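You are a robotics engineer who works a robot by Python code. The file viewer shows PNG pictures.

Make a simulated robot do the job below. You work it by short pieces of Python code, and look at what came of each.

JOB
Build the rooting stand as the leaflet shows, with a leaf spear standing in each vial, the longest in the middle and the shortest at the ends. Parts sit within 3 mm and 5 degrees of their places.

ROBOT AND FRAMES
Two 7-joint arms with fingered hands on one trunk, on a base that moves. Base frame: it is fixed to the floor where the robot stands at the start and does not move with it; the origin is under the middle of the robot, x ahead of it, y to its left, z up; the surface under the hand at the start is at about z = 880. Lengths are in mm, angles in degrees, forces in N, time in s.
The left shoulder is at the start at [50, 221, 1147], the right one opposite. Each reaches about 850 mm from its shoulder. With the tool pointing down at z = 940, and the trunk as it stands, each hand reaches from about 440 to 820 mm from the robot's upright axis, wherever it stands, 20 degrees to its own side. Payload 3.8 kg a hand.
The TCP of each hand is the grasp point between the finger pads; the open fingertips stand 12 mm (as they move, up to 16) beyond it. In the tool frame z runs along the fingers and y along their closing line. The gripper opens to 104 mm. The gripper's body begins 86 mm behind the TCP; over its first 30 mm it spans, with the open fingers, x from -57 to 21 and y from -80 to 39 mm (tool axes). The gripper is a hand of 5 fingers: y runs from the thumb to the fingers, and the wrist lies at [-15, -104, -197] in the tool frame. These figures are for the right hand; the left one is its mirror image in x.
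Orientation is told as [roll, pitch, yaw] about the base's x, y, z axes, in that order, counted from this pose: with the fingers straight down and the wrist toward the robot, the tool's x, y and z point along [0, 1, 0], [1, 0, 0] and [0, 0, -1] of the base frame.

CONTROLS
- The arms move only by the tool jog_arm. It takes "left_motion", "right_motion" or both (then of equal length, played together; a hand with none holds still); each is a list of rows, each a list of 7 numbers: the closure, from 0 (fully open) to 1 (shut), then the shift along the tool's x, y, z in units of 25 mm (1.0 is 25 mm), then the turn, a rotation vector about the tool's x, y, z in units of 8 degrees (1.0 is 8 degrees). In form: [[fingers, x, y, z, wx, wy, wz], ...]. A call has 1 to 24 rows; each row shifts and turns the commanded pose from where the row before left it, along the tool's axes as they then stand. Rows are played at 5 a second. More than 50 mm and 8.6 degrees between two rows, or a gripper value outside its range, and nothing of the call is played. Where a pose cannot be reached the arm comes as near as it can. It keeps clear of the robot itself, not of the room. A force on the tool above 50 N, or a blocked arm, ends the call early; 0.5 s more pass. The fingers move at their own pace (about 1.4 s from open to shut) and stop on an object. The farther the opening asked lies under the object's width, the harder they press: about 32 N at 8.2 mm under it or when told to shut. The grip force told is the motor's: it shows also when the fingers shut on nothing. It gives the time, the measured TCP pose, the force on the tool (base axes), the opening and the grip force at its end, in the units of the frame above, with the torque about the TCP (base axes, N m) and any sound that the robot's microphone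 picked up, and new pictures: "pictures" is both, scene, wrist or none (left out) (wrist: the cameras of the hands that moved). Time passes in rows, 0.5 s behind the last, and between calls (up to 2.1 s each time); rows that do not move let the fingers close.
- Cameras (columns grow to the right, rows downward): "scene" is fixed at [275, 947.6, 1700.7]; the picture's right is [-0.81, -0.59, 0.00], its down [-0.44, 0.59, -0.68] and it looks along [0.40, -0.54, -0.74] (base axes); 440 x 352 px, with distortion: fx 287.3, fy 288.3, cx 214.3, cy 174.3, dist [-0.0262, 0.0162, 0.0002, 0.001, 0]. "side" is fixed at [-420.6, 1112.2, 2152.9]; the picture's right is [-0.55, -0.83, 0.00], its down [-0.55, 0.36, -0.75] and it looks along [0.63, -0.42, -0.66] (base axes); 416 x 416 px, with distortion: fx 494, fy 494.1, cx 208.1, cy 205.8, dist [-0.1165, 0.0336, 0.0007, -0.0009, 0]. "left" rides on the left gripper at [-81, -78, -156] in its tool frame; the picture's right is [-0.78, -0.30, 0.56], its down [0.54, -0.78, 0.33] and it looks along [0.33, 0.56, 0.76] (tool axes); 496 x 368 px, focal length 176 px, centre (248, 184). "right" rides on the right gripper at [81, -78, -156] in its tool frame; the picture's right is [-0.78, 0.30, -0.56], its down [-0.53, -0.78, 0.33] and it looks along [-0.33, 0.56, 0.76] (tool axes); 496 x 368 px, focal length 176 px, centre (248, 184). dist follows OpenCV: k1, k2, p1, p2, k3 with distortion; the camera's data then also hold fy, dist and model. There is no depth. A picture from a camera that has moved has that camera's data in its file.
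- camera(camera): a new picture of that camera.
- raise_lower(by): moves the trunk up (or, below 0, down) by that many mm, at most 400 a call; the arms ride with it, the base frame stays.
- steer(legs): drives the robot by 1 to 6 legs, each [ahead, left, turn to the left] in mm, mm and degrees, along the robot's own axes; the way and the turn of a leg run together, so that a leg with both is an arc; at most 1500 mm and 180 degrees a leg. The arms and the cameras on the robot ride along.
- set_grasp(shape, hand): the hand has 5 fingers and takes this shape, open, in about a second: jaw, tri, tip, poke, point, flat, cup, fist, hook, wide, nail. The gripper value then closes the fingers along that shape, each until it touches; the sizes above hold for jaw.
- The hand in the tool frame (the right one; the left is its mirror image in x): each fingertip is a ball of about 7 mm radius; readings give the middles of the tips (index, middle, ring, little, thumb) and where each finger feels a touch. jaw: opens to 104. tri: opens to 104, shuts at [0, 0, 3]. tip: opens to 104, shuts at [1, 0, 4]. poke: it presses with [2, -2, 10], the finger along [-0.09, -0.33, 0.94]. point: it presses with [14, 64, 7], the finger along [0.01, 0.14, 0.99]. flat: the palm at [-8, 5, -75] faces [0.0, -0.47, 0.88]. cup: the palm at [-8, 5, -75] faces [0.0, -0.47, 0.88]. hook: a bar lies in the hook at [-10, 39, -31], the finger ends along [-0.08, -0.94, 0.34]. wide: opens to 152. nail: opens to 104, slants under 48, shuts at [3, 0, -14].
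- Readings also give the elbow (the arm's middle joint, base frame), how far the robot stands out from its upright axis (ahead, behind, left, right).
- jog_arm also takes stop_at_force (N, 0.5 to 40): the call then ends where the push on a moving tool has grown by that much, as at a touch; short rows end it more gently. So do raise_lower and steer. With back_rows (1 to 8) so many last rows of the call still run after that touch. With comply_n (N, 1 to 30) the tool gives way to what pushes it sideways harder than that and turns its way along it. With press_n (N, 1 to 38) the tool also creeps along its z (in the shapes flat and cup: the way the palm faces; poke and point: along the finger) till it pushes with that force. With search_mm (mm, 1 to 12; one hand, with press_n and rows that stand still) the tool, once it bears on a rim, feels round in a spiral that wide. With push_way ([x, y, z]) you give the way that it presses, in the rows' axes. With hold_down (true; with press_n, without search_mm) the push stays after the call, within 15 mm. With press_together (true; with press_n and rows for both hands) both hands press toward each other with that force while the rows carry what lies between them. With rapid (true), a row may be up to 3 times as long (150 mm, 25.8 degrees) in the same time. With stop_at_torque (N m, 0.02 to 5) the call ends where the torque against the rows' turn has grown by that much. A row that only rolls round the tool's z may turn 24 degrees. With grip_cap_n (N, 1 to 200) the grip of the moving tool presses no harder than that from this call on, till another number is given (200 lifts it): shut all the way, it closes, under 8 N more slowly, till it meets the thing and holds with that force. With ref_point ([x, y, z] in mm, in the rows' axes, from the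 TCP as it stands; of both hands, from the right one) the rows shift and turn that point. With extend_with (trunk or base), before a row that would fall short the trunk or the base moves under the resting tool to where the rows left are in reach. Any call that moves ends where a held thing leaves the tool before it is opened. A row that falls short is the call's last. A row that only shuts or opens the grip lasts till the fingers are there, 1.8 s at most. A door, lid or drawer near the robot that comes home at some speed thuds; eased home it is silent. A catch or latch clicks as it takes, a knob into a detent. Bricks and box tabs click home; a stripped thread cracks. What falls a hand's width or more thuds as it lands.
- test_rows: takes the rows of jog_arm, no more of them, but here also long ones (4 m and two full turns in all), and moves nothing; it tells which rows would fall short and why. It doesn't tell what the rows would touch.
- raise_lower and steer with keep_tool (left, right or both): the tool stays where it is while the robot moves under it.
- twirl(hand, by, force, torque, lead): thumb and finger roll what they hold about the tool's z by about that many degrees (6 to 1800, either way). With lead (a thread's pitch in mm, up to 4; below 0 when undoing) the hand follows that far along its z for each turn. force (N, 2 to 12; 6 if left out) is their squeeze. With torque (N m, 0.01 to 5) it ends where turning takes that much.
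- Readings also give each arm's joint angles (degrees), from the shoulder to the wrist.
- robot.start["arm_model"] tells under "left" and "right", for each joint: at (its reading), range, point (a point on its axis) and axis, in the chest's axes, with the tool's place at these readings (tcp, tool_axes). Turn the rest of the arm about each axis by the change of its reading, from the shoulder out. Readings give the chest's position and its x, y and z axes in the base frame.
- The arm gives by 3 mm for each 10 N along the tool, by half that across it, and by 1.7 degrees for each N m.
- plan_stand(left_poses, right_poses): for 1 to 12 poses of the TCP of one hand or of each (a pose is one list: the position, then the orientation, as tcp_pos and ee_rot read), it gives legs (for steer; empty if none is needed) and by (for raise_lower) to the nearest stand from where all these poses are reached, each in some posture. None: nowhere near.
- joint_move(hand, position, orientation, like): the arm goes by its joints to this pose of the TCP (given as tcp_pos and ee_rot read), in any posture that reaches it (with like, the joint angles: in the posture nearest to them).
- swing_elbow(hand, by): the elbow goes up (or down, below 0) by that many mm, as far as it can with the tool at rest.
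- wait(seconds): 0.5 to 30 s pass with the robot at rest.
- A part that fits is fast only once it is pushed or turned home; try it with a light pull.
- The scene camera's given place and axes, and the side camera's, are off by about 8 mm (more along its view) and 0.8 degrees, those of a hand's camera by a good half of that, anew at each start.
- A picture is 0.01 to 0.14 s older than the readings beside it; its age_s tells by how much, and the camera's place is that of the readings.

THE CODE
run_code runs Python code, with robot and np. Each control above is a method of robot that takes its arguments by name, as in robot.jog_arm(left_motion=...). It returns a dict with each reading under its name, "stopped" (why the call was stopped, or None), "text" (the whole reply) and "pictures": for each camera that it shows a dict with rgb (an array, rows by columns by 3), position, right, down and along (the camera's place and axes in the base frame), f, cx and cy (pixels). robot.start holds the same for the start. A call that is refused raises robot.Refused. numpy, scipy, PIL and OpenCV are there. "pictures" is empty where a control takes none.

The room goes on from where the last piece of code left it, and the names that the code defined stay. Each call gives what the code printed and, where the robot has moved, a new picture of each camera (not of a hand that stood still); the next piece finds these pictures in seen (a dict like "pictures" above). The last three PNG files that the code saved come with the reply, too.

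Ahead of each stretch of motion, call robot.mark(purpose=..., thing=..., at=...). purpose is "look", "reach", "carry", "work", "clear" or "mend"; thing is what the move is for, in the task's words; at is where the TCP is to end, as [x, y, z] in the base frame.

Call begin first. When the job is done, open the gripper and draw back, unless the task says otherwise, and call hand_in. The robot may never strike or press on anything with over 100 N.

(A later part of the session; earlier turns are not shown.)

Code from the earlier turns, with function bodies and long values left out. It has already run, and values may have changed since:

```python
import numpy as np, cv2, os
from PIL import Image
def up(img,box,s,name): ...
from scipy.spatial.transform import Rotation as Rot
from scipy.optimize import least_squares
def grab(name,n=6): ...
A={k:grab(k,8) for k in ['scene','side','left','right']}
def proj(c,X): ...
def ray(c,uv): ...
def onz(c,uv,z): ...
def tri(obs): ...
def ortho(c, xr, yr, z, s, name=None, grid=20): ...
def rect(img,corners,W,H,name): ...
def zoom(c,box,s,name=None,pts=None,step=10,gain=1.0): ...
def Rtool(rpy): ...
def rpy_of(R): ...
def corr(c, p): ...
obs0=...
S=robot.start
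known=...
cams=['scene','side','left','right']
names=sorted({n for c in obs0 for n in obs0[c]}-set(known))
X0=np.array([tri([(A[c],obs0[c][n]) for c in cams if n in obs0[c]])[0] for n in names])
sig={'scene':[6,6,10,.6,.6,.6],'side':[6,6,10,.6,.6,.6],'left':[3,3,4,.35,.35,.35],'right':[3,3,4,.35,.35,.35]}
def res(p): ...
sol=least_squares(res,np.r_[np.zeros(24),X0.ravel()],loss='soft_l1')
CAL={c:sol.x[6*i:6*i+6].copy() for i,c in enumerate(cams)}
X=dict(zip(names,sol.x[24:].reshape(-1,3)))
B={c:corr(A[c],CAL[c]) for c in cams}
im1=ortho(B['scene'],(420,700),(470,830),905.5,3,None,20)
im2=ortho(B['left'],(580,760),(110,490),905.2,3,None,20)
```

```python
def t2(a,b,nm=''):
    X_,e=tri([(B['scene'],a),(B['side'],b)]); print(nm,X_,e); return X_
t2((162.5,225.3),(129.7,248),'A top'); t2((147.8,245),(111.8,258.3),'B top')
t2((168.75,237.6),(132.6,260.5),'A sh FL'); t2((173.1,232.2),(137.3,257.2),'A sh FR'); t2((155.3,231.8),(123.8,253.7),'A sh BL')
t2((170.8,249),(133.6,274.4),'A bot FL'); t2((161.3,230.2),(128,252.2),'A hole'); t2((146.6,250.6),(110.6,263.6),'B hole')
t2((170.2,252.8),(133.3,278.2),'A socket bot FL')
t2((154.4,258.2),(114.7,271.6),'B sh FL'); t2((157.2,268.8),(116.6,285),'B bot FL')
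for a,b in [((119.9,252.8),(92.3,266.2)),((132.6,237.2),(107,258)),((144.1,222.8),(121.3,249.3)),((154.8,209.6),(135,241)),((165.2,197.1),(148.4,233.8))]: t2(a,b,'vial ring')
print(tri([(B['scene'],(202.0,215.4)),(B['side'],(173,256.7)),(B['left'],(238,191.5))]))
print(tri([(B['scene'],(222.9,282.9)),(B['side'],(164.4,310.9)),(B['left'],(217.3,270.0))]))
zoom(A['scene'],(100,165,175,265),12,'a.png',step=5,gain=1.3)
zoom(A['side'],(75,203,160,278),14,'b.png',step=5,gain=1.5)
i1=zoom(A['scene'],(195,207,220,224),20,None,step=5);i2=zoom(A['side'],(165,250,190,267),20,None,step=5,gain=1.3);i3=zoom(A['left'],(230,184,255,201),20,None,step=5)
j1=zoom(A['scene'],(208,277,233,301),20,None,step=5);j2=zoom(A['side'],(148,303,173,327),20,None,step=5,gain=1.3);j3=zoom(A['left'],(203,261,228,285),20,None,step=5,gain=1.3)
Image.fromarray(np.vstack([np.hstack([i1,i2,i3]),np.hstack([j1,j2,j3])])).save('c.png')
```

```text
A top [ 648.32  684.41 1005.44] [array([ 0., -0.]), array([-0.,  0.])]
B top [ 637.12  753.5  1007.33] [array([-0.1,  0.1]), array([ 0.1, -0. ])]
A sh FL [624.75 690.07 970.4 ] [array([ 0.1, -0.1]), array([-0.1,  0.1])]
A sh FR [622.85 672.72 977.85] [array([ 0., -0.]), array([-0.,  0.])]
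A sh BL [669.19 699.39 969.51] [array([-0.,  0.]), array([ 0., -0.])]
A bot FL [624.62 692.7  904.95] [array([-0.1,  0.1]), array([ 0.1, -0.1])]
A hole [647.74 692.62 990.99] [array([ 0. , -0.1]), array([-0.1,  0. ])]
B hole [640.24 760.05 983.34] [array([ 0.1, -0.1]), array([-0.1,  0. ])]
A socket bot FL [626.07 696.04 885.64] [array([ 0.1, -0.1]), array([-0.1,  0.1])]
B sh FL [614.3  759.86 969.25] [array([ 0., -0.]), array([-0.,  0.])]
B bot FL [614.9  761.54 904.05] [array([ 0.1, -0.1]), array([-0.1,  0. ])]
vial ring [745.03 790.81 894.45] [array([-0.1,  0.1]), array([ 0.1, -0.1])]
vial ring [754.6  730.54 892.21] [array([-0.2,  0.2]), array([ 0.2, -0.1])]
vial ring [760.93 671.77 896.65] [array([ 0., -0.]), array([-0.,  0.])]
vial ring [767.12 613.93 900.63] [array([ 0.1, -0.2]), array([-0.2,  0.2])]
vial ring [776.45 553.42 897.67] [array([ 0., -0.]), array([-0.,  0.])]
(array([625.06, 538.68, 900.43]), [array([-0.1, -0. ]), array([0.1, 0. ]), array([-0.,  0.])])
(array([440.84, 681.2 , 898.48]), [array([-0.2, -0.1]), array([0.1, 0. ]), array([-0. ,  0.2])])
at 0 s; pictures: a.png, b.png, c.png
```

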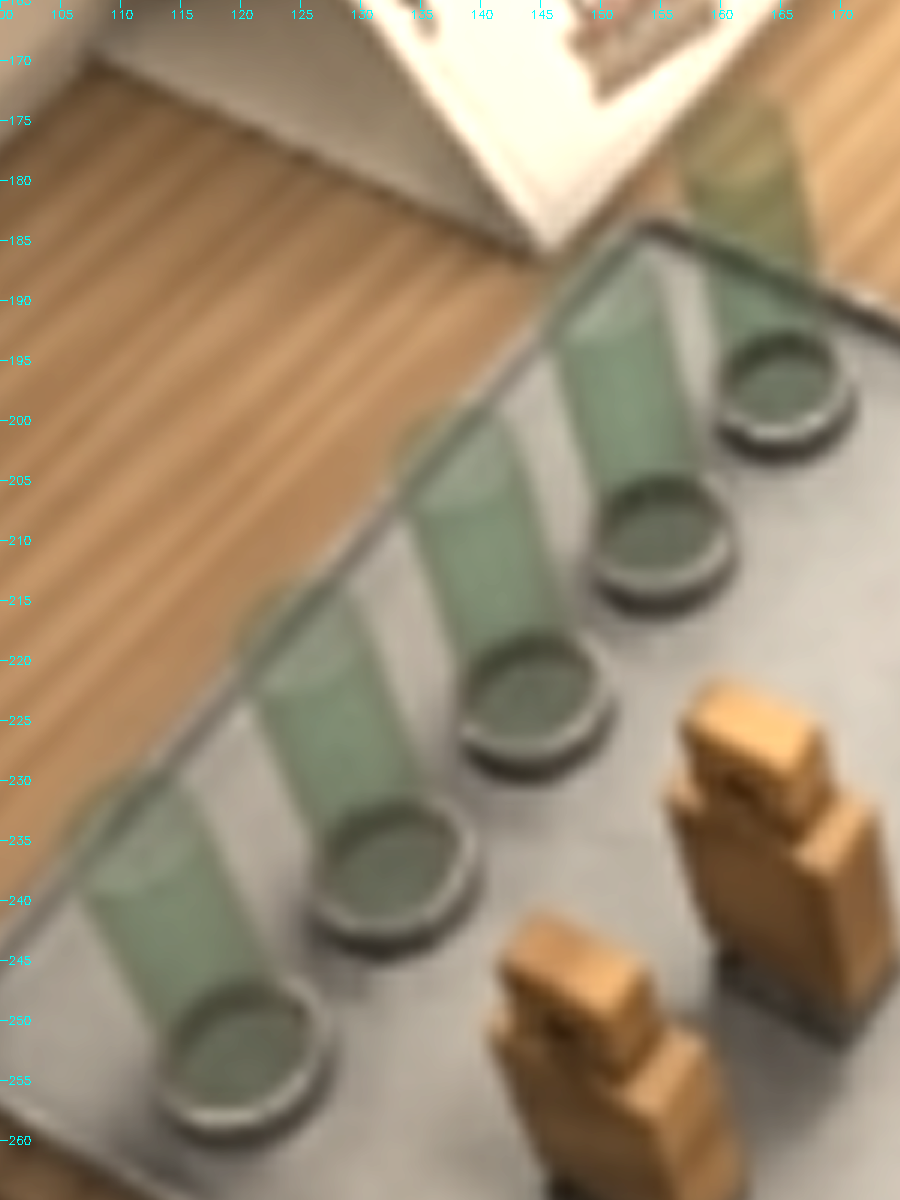

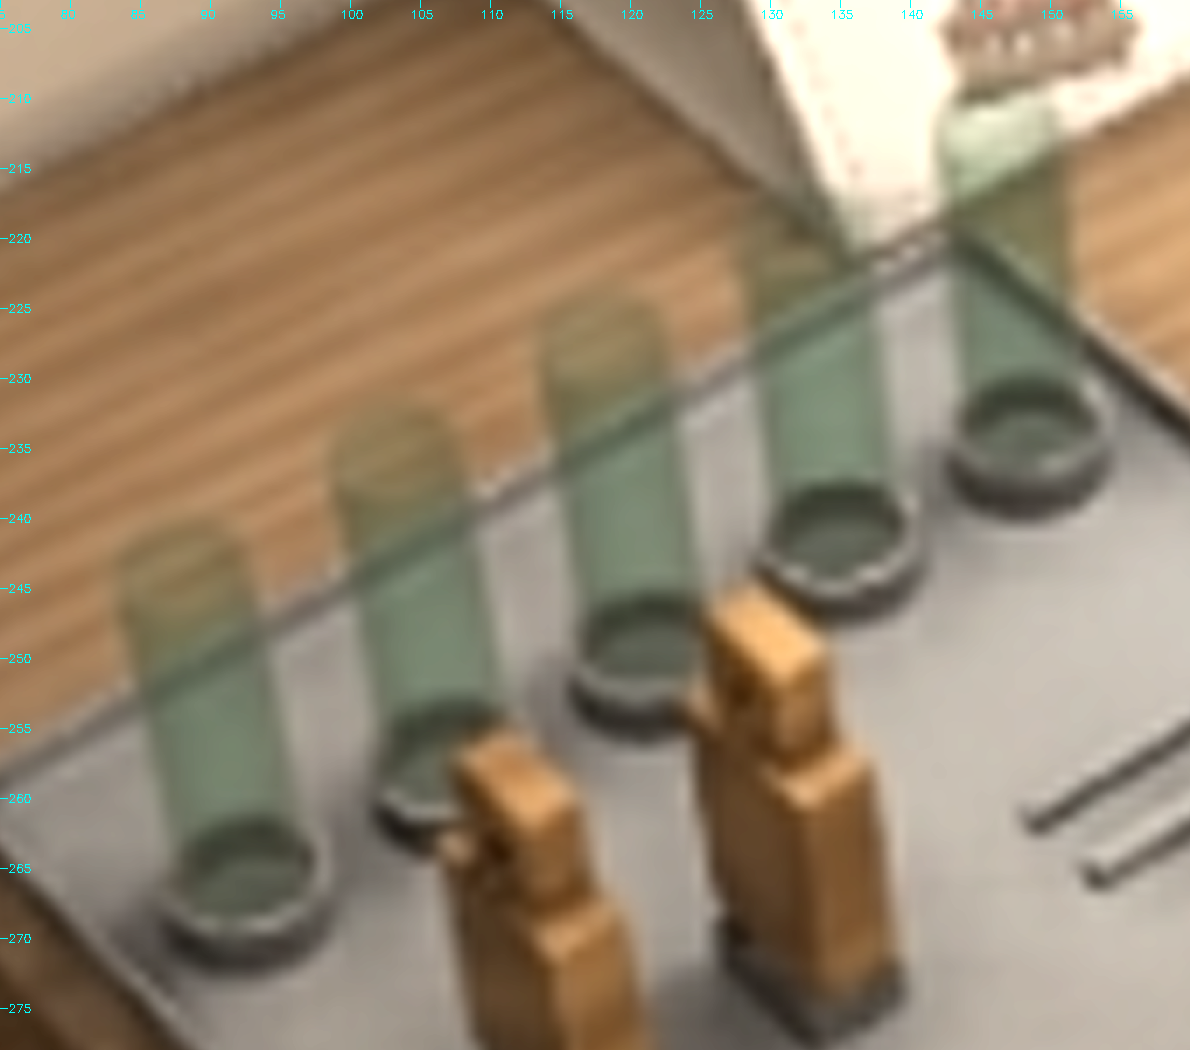

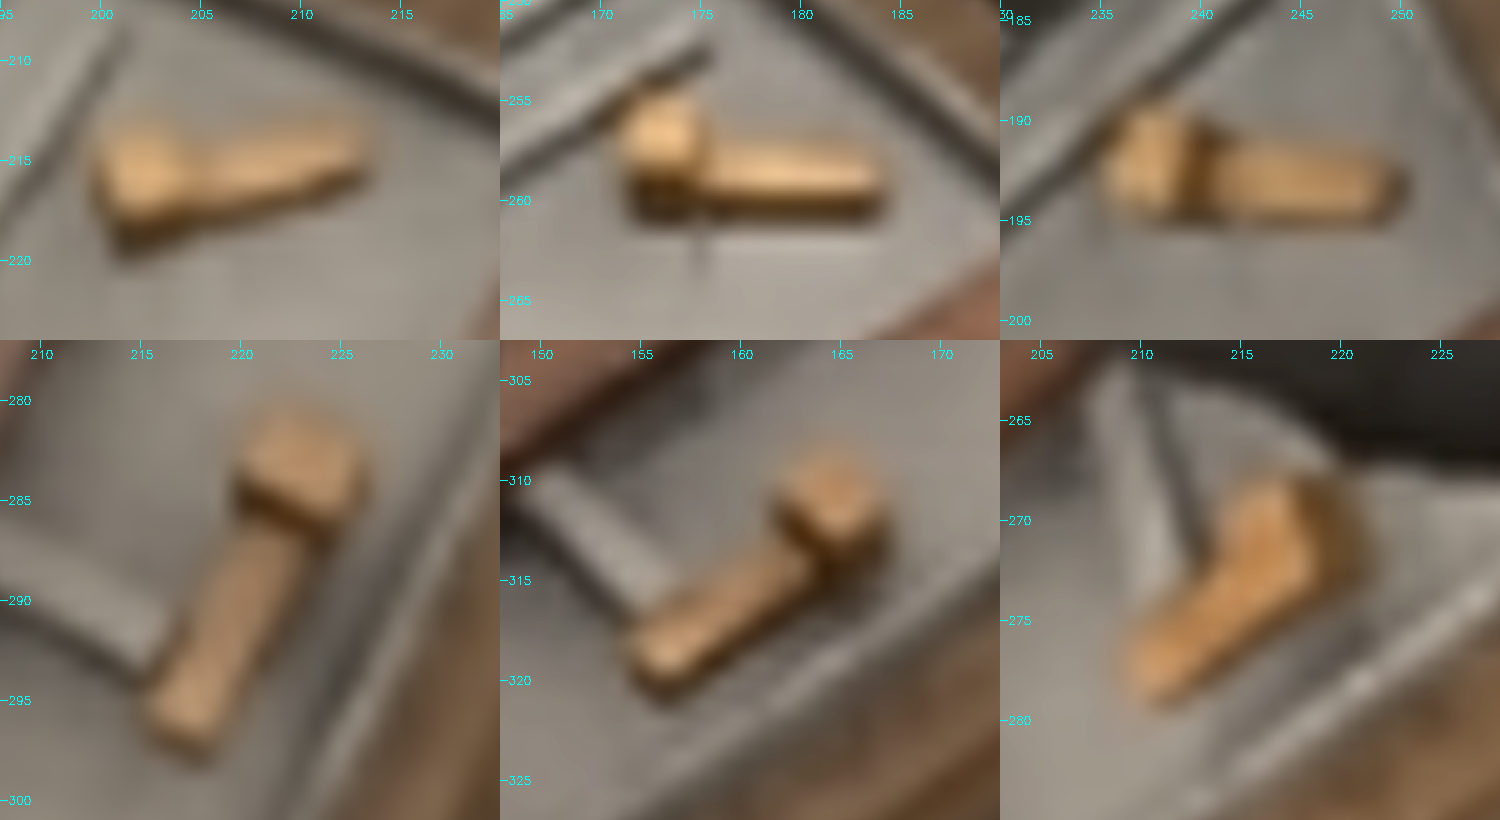

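```python
def gam(im,g=0.5): return (255*(im/255.)**g).astype(np.uint8)
zoom(gam(A['scene']['rgbf']),(160,130,440,352),4,'a.png',step=20)
zoom(gam(A['side']['rgbf']),(100,180,416,416),4,'b.png',step=20)
i1=zoom(gam(A['left']['rgbf']),(250,120,496,368),3,None,step=20); i2=zoom(gam(A['right']['rgbf']),(0,120,300,368),3,None,step=20)
Image.fromarray(np.hstack([i1,i2])).save('c.png')
```

```text
at 0 s; pictures: a.png, b.png, c.png
```

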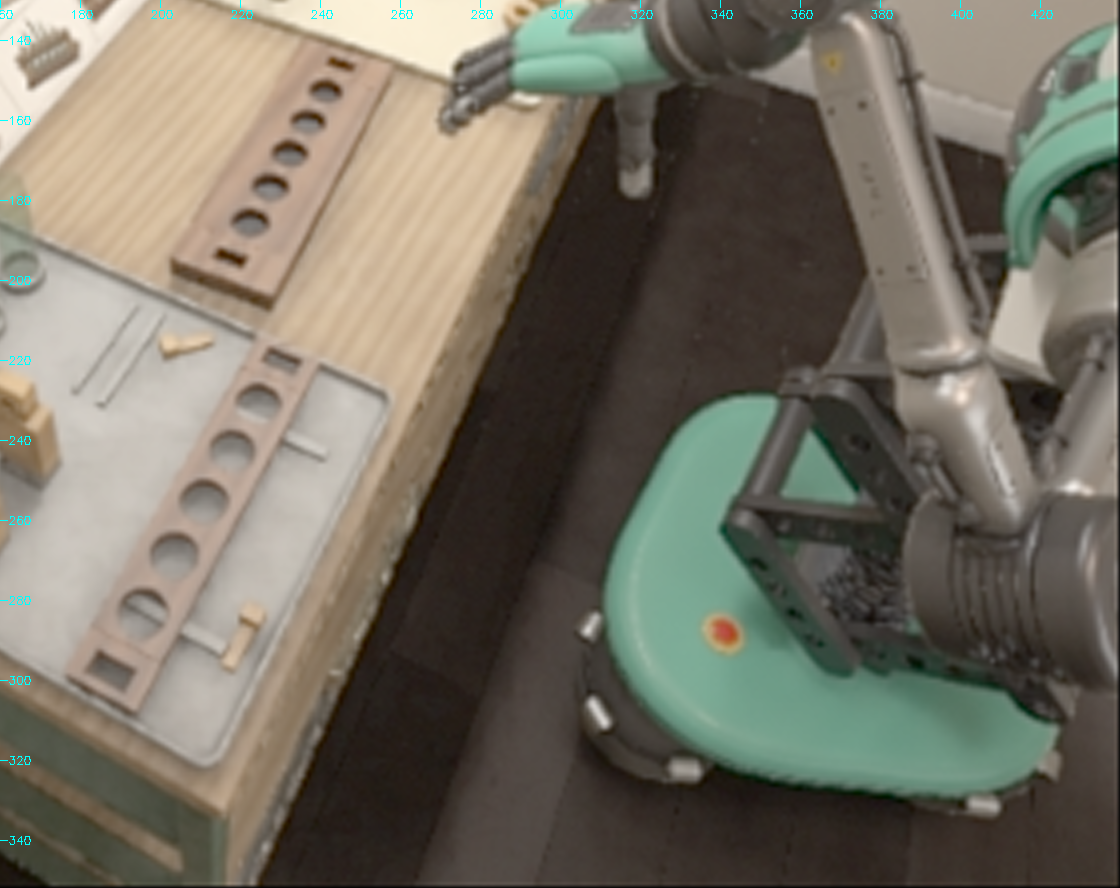

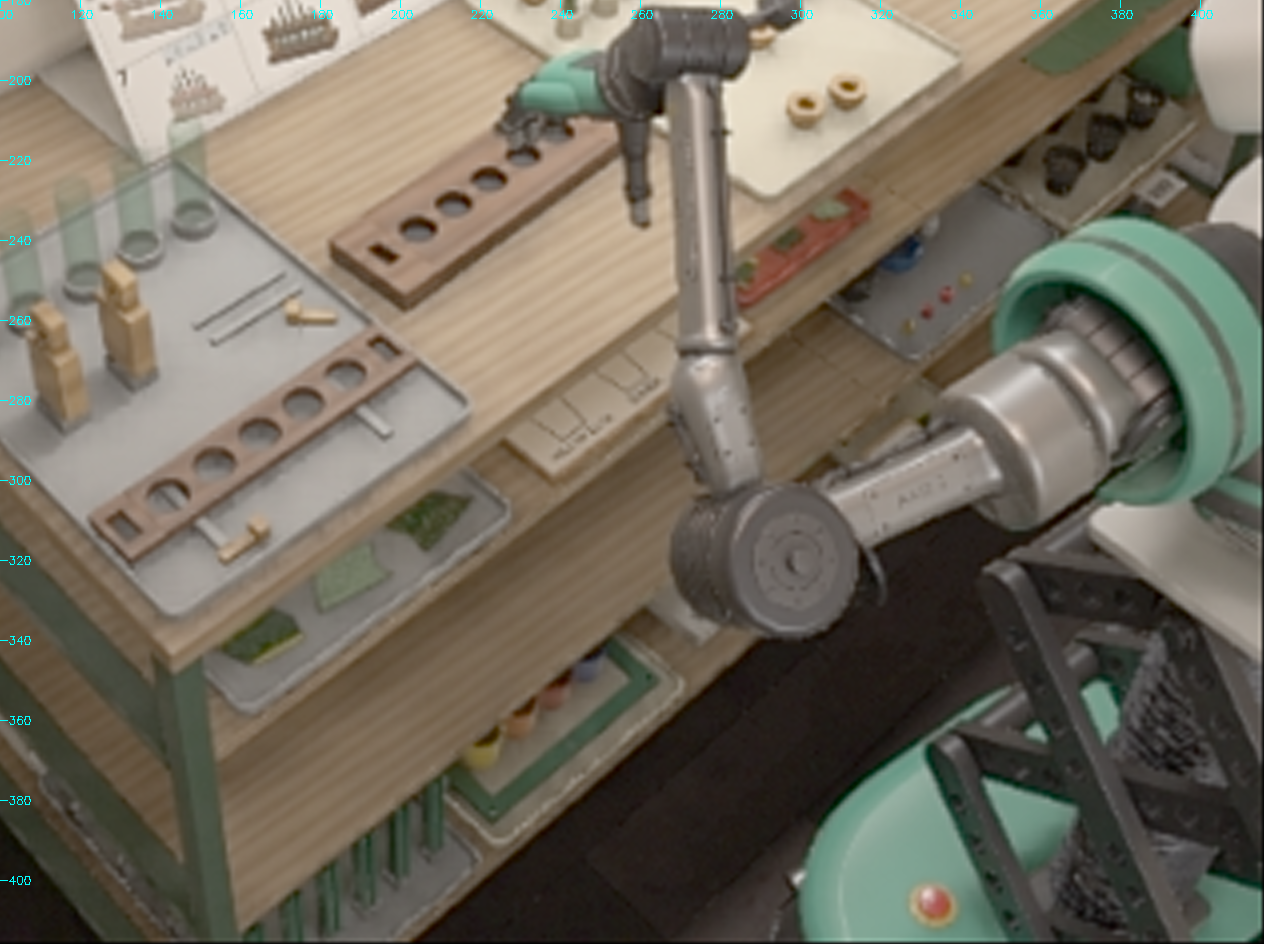

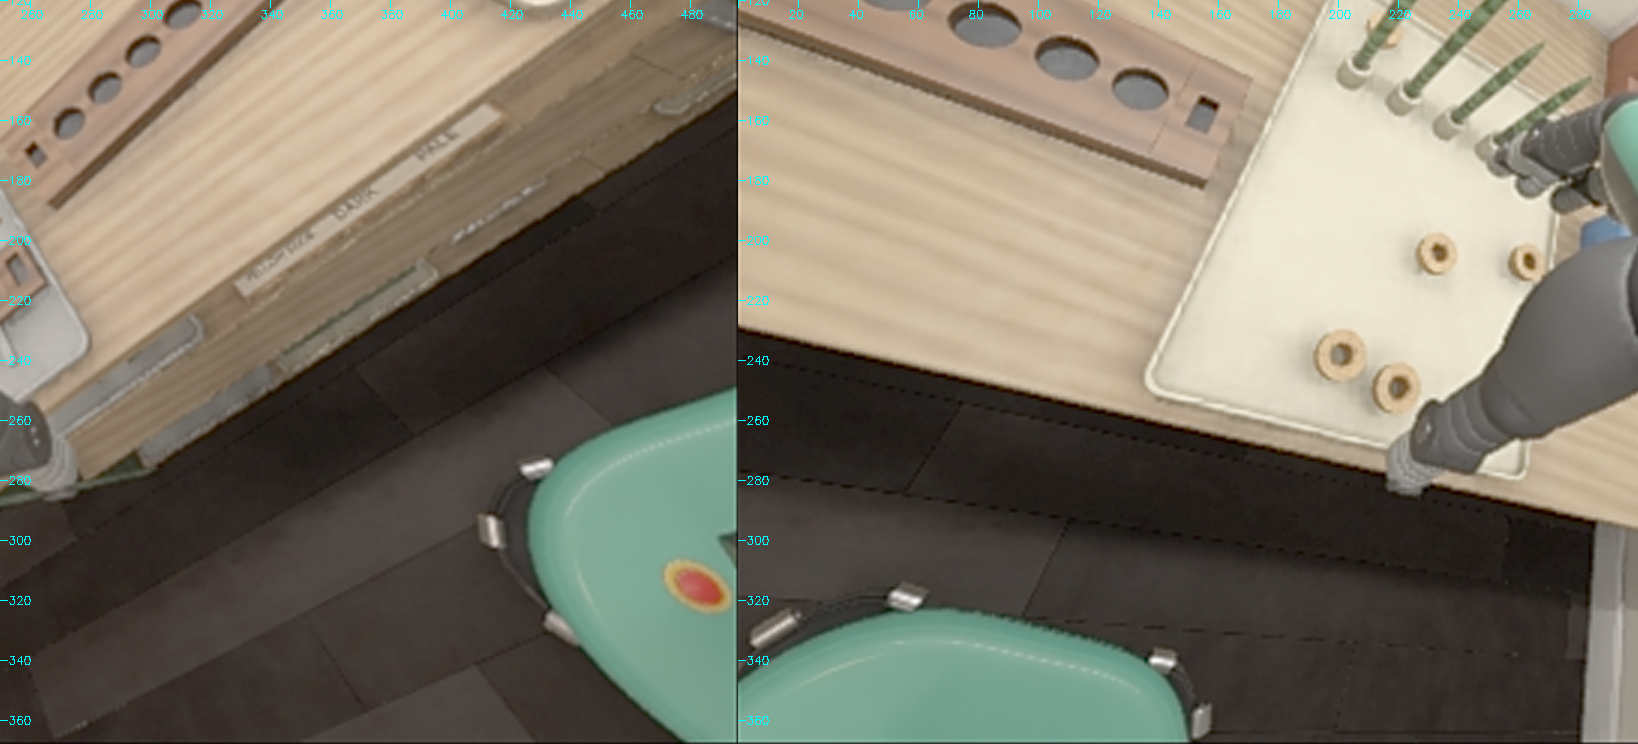

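```python
print(tri([(B['scene'],(307.5,286.8)),(B['left'],(429,275.7)),(B['right'],(55.7,319))]))
print(tri([(B['scene'],(309.3,308.3)),(B['left'],(413.3,296.7)),(B['right'],(12,329))]))
print('estop',tri([(B['scene'],(340.8,288.3)),(B['left'],(482.5,315.3)),(B['side'],(333.5,406))]))
for uv in [(60,323),(80,324),(110,331),(135,340)]: print(onz(B['right'],uv,150),onz(B['right'],uv,200))
for uv in [(0,228),(100,251),(200,274)]: print('edge',onz(B['right'],uv,883))
print('bench corner',tri([(B['scene'],(215.3,332.5)),(B['side'],(143.5,345))]))
AM=robot.start['arm_model']
def fk_chest(hand,q):
    m=AM[hand]; R=np.eye(3); t=np.zeros(3); pts=[]
    for i in range(7):
        a=np.array(m['axis'][i]); a=a/np.linalg.norm(a); p=np.array(m['point'][i])
        pts.append(R@p+t)
        Ri=Rot.from_rotvec(a*np.radians(q[i]-m['at'][i])).as_matrix()
        t=R@(p-Ri@p)+t; R=R@Ri
    return R@np.array(m['tcp'])+t, R@np.array(m['tool_axes']).T, np.array(pts)
def chest_of(r): return np.array(r['chest position']),np.array(r['chest axes']).T
def fk(hand,q,ch):
    p,R,pts=fk_chest(hand,q); return ch[0]+ch[1]@p, ch[1]@R, ch[0]+pts@ch[1].T
ch0=chest_of(S)
for h in ['left','right']:
    p,R,pts=fk(h,S[h+'_joint angles'],ch0); print(p,rpy_of(R),pts)
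```

```text
(array([212.54, 180.98, 157.98]), [array([-0.4, -0.4]), array([-0.3,  0.6]), array([0.4, 0.5])])
(array([160.17, 280.63, 162.54]), [array([-0.6, -0.3]), array([0.2, 0.8]), array([0.2, 0.3])])
estop (array([ 78.47, 138.95, 258.62]), [array([-0.5, -0.5]), array([0.6, 0.7]), array([-0. ,  0.3])])
[203.38 161.51 150.  ] [215.18 159.05 200.  ]
[214.9   95.07 150.  ] [226.21  95.45 200.  ]
[216.46 -27.3  150.  ] [227.69 -21.68 200.  ]
[ 207.43 -146.91  150.  ] [ 219.05 -136.17  200.  ]
edge [461.89 273.56 883.  ]
edge [480.59 142.92 883.  ]
edge [508.58 -52.64 883.  ]
bench corner (array([387.64, 788.81, 865.53]), [array([ 0.1, -0.1]), array([-0.1,  0.1])])
[ 408.7   396.34 1156.91] [ 0.01  0.01 -0.15] [[  51.83  151.2  1146.78]
 [  51.85  220.3  1146.87]
 [  53.65  307.29 1137.36]
 [  79.88  512.19 1135.27]
 [ 158.76  498.47 1209.36]
 [ 304.37  411.54 1354.23]
 [ 337.5   411.46 1310.31]]
[ 559.18   21.58 1160.24] [ 0.05  0.03 -0.01] [[  51.83 -152.9  1146.81]
 [  51.83 -221.9  1146.82]
 [ 135.71 -242.11 1161.91]
 [ 335.65 -262.65 1209.62]
 [ 392.39 -183.76 1259.15]
 [ 454.85    6.41 1357.61]
 [ 487.88    6.42 1313.61]]
at 0 s; pictures: none, as the robot has not moved
```

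```python
def chest_at(x,y,h,dz=0):
    Rz=Rot.from_euler('z',h,degrees=True).as_matrix()
    return np.array([x,y,0])+Rz@np.array([13.2,0.9,1152.2+dz]), Rz@ch0[1]
def ik(hand,pos,R,ch,q0,w=0.02):
    rg=np.array(AM[hand]['range']); q0=np.clip(np.array(q0,float),rg[:,0]+1,rg[:,1]-1)
    def f(q):
        p,Rr,pts=fk(hand,q,ch)
        return np.r_[(p-pos),np.degrees(Rot.from_matrix(Rr@R.T).as_rotvec())*3,w*(q-q0)]
    s=least_squares(f,q0,bounds=(rg[:,0],rg[:,1]))
    p,Rr,pts=fk(hand,s.x,ch)
    return s.x,np.linalg.norm(s.fun[:6]),pts[3],np.min(np.minimum(s.x-rg[:,0],rg[:,1]-s.x))
Lp={'postA':([648,684,960],[0,0,9]),'postB':([637,753,960],[0,0,9]),'ML':([633,439,960],[0,0,11]),'MR':([687,170,960],[0,0,11]),
 'rail':([514,637,903],[0,0,9]),'key2':([441,681,897],[0,0,9]),'key1':([625,539,897],[0,0,-50]),'keyR':([693,140,990],[0,0,11]),
 'v1':([745,790,990],[0,0,9]),'v1up':([745,790,1030],[0,0,9]),'H5up':([678,212,1110],[0,0,11])}
Rp={'C5':([877,93,905],[0,0,9]),'C2':([571,-65,905],[0,0,9]),'C4':([737,-148,905],[0,0,9]),'H1':([642,396,1005],[0,0,11]),'H1up':([642,396,1160],[0,0,20]),'S5':([846,-119,1060],[0,0,9]),'S2':([824,40,1100],[0,0,9]),'H3up':([660,304,1240],[0,0,11])}
for st in [(120,260,8.2),(125,220,8.2)]:
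    ch=chest_at(*st); print(st)
    for h,PP in [('left',Lp),('right',Rp)]:
        for n,(p,e) in PP.items():
            q,err,el,mg=ik(h,np.array(p,float),Rtool(e),ch,S[h+'_joint angles'])
            print('  ',h,n,np.round(q),round(err,1),np.round(el),round(mg))
print(onz(B['left'],(400,207),150),onz(B['left'],(400,207),250))
```

```text
(120, 260, 8.2)
   left postA [ 46.  49. -16.  99.  46. -85.  18.] 0.0 [ 252.  720. 1007.] 30
   left postB [ 44.  54. -11.  92.  52. -81.  10.] 0.0 [ 233.  735. 1019.] 34
   left ML [-46. 144.  52. 113.  71. -57.  86.] 0.0 [ 330.  667. 1279.] 3
   left MR [ 72. -17. -55.  68.  12. -98.  60.] 0.0 [ 405.  417. 1040.] 6
   left rail [ -2.  66.  10. 132.  49. -74.  36.] 0.0 [ 110.  753. 1027.] 12
   left key2 [-22.  45.  37. 138.  51. -80.  15.] 0.0 [ 32. 692. 967.] 6
   left key1 [ 43.  39. -20.  97.  70. -85. -32.] 0.0 [269. 682. 970.] 30
   left keyR [ 79. -23. -55.  58.  15. -97.  60.] 0.0 [ 408.  388. 1077.] 0
   left v1 [ 75.  36. -21.  51.  41. -77.  -8.] 0.0 [ 349.  681. 1076.] 38
   left v1up [ 80.  35. -22.  49.  41. -81.  -8.] 0.1 [ 357.  679. 1098.] 34
   left H5up [  89.  -13.  -49.   71.   25. -110.   56.] 0.0 [ 429.  440. 1124.] 5
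   right C5 [  84.   35.  -70.   56. -119.   58. -159.] 0.0 [ 470.  -60. 1094.] 13
   right C2 [  93.  109.  -94.  132. -113.   49. -149.] 0.0 [ 179. -243. 1151.] 12
   right C4 [ 119.   81. -120.   88.  -92.   43. -172.] 3.2 [ 313. -223. 1157.] 0
   right H1 [  94.   15.  -77.   95. -129.   92. -108.] 0.0 [ 497.   42. 1134.] 23
   right H1up [ 107.   11.  -66.   84. -116.   97. -126.] 0.0 [ 491.   59. 1206.] 18
   right S5 [ 118.   59. -103.   62.  -90.   59. -172.] 21.3 [ 403. -159. 1200.] 0
   right S2 [  98.   46.  -62.   70. -113.   81. -162.] 0.0 [ 449. -111. 1159.] 10
   right H3up [ 115.   19.  -61.   81. -113.  106. -129.] 0.0 [ 480.   17. 1241.] 9
(125, 220, 8.2)
   left postA [ 45.  52. -13.  95.  50. -83.  13.] 0.0 [ 246.  689. 1014.] 32
   left postB [ 44.  55. -10.  87.  55. -79.   4.] 0.0 [ 234.  700. 1026.] 36
   left ML [-44. 138.  49. 115.  70. -55.  82.] 0.0 [ 311.  653. 1274.] 9
   left MR [  69.  -10.  -54.   78.   13. -101.   58.] 0.0 [ 409.  412. 1024.] 13
   left rail [ -8.  61.  20. 128.  52. -74.  26.] 0.0 [  98.  704. 1013.] 16
   left key2 [-22.  43.  41. 133.  55. -80.   7.] 0.0 [ 36. 647. 962.] 11
   left key1 [ 41.  42. -17.  95.  73. -85. -37.] 0.0 [263. 654. 975.] 30
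   left keyR [  75.  -16.  -54.   70.   15. -101.   59.] 0.0 [ 417.  383. 1055.] 7
   left v1 [ 80.  36. -20.  41.  42. -75. -15.] 0.1 [ 358.  643. 1097.] 39
   left v1up [ 86.  35. -21.  38.  40. -78. -16.] 0.1 [ 365.  640. 1121.] 36
   left H5up [-62. 147.  90. 108.  70. -67.  82.] 82.6 [ 370.  615. 1234.] 0
   right C5 [  84.   32.  -72.   58. -121.   59. -154.] 0.0 [ 481.  -85. 1094.] 18
   right C2 [  91.  105.  -93.  137. -119.   52. -139.] 0.0 [ 204. -284. 1151.] 7
   right C4 [  84.   82.  -81.   93. -101.   49. -166.] 0.0 [ 319. -262. 1133.] 6
   right H1 [  95.    8.  -78.   88. -129.   91. -107.] 0.0 [ 500.   41. 1139.] 24
   right H1up [ 109.    4.  -67.   77. -117.   96. -125.] 0.0 [ 491.   56. 1214.] 19
   right S5 [ 115.   57.  -98.   63.  -90.   62. -172.] 8.8 [ 417. -191. 1197.] 0
   right S2 [  98.   43.  -63.   72. -114.   82. -157.] 0.0 [ 462. -138. 1160.] 15
   right H3up [ 116.   13.  -62.   76. -114.  105. -127.] 0.0 [ 484.   10. 1249.] 10
[510.29  80.95 150.  ] [494.5  101.17 250.  ]
at 0 s; pictures: none, as the robot has not moved
```

```python
LOG=[]
ST={'r':robot.start}
def show(r,h=None):
    for hh in ([h] if h else ['left','right']):
        print(hh,'pos',r[hh+'_tcp_pos'],'rot',r[hh+'_ee_rot'],'F',r[hh+'_ft_force'],'T',r[hh+'_ft_torque'],'w',r[hh+'_width'],'gf',r[hh+'_finger_force'])
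        print('   q',r[hh+'_joint angles'],'el',r[hh+'_elbow'],'tips',r[hh+'_fingertips'])
    if r.get('stopped'): print('STOPPED',r['stopped'])
    extra={k:v for k,v in r.items() if k not in robot.start}
    if extra: print(extra)
def keep(r): ST['r']=r; LOG.append({k:v for k,v in r.items() if k!='pictures'}); return r
robot.mark(purpose='reach',thing='post',at=[637,753,955])
r=keep(robot.steer(legs=[[140,211,8.2]])); print(r['text'])
r=keep(robot.set_grasp(shape='tip',hand='left')); print(r['text'])
```

```text
clock: 2.4
left_tcp_pos: [466.6, 672.3, 1158.4]
left_ee_rot: [0.1, 0.0, 8.2]
left_ft_force: [0.7, 0.1, -0.3]
left_ft_torque: [0.0, -0.02, -0.01]
left_width: 103.8
left_finger_force: 0.1
left_shape: jaw
left_fingertips: [[-5.9, 58.7, 2.7], [11.1, 59.6, 4.2], [28.3, 60.4, 0.0], [43.0, 56.8, -18.8], [0.2, -59.4, 1.9]]
left_joint angles: [19.3, 83.7, 31.3, 116.3, 87.3, -97.3, 23.1]
left_elbow: [123.2, 739.7, 1132.0]
right_tcp_pos: [668.7, 322.8, 1159.9]
right_ee_rot: [0.0, 0.1, 8.2]
right_ft_force: [0.5, 0.2, -0.4]
right_ft_torque: [0.04, 0.02, 0.0]
right_width: 103.5
right_finger_force: 0.1
right_shape: jaw
right_fingertips: [[6.5, 57.7, 3.1], [-11.0, 59.0, 3.7], [-27.7, 58.9, 0.2], [-43.0, 57.1, -18.5], [0.0, -59.4, 1.8]]
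right_joint angles: [108.3, 13.3, -67.1, 81.5, -118.6, 100.6, -119.8]
right_elbow: [488.8, 8.6, 1208.1]
trunk travel left (down, up): [-225.0, 231.0]
robot x, y, heading: [121.5, 222.0, 8.0]
stands out: [634.0, 390.0, 579.0, 343.0]
chest position: [131.4, 222.5, 1152.3]
chest axes: [[0.9799, 0.1412, -0.1408], [-0.1426, 0.9898, 0.0003], [0.1394, 0.0197, 0.99]]
clock: 3.3
left_tcp_pos: [466.7, 672.7, 1158.2]
left_ee_rot: [0.1, 0.0, 8.3]
left_ft_force: [-0.8, 0.2, 0.3]
left_ft_torque: [0.05, 0.01, 0.04]
left_width: 98.6
left_finger_force: 0.0
left_shape: tip
left_fingertips: [[-0.7, 57.7, 2.1], [8.8, -3.9, -45.7], [25.1, -8.1, -53.7], [36.7, -9.1, -55.9], [0.2, -59.4, 1.9]]
left_joint angles: [19.3, 83.7, 31.3, 116.3, 87.3, -97.3, 23.1]
left_elbow: [123.2, 739.7, 1132.0]
right_tcp_pos: [668.8, 323.1, 1159.8]
right_ee_rot: [0.0, 0.1, 8.2]
right_ft_force: [0.2, 0.2, -0.3]
right_ft_torque: [-0.01, 0.0, -0.01]
right_width: 103.5
right_finger_force: 0.1
right_shape: jaw
right_fingertips: [[6.5, 57.7, 3.1], [-11.0, 59.0, 3.7], [-27.7, 58.9, 0.2], [-43.0, 57.1, -18.5], [0.0, -59.4, 1.8]]
right_joint angles: [108.3, 13.3, -67.1, 81.5, -118.6, 100.6, -119.8]
right_elbow: [488.8, 8.6, 1208.1]
trunk travel left (down, up): [-225.0, 231.0]
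robot x, y, heading: [121.4, 221.8, 8.0]
stands out: [634.0, 390.0, 579.0, 343.0]
chest position: [131.5, 222.9, 1152.3]
chest axes: [[0.9799, 0.1411, -0.1411], [-0.1425, 0.9898, -0.0002], [0.1396, 0.0203, 0.99]]
at 3 s; pictures: scene, right, left, side
```

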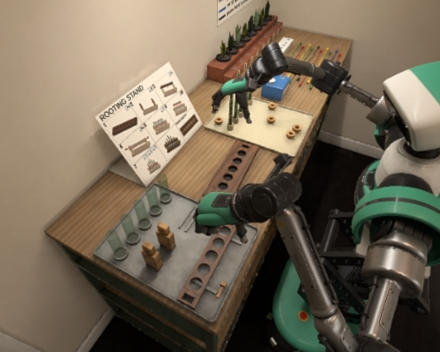

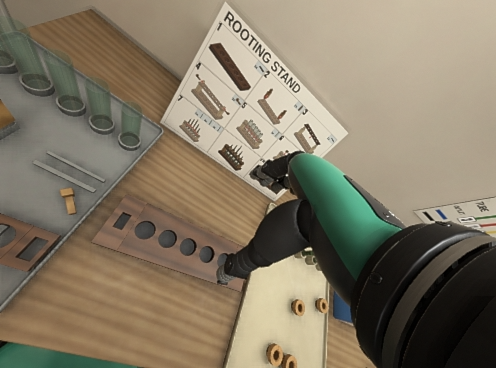

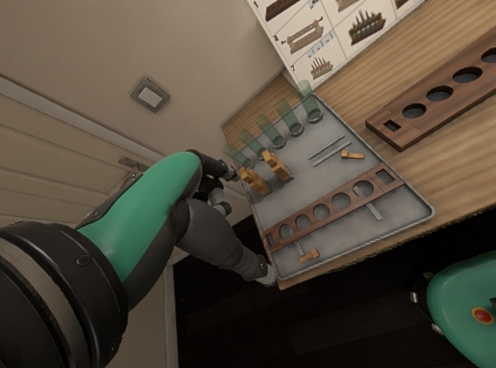

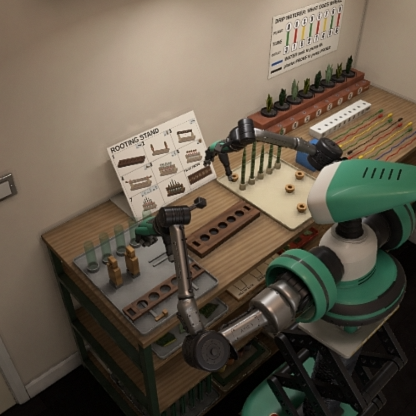

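```python
A1={k:grab(k,6) for k in ['left','right']}
V={'scene0':('scene',A['scene'],0),'side0':('side',A['side'],0),'left0':('left',A['left'],0),'right0':('right',A['right'],0),'left1':('left',A1['left'],1),'right1':('right',A1['right'],1)}
zoom(A1['right'],(155,0,355,200),6,'a.png',step=0)
zoom(A1['right'],(0,10,200,290),5,'b.png',gain=1.3)
zoom(A1['left'],(215,70,445,290),6,'c.png',gain=1.5)
```

```text
at 3 s; pictures: a.png, b.png, c.png
```

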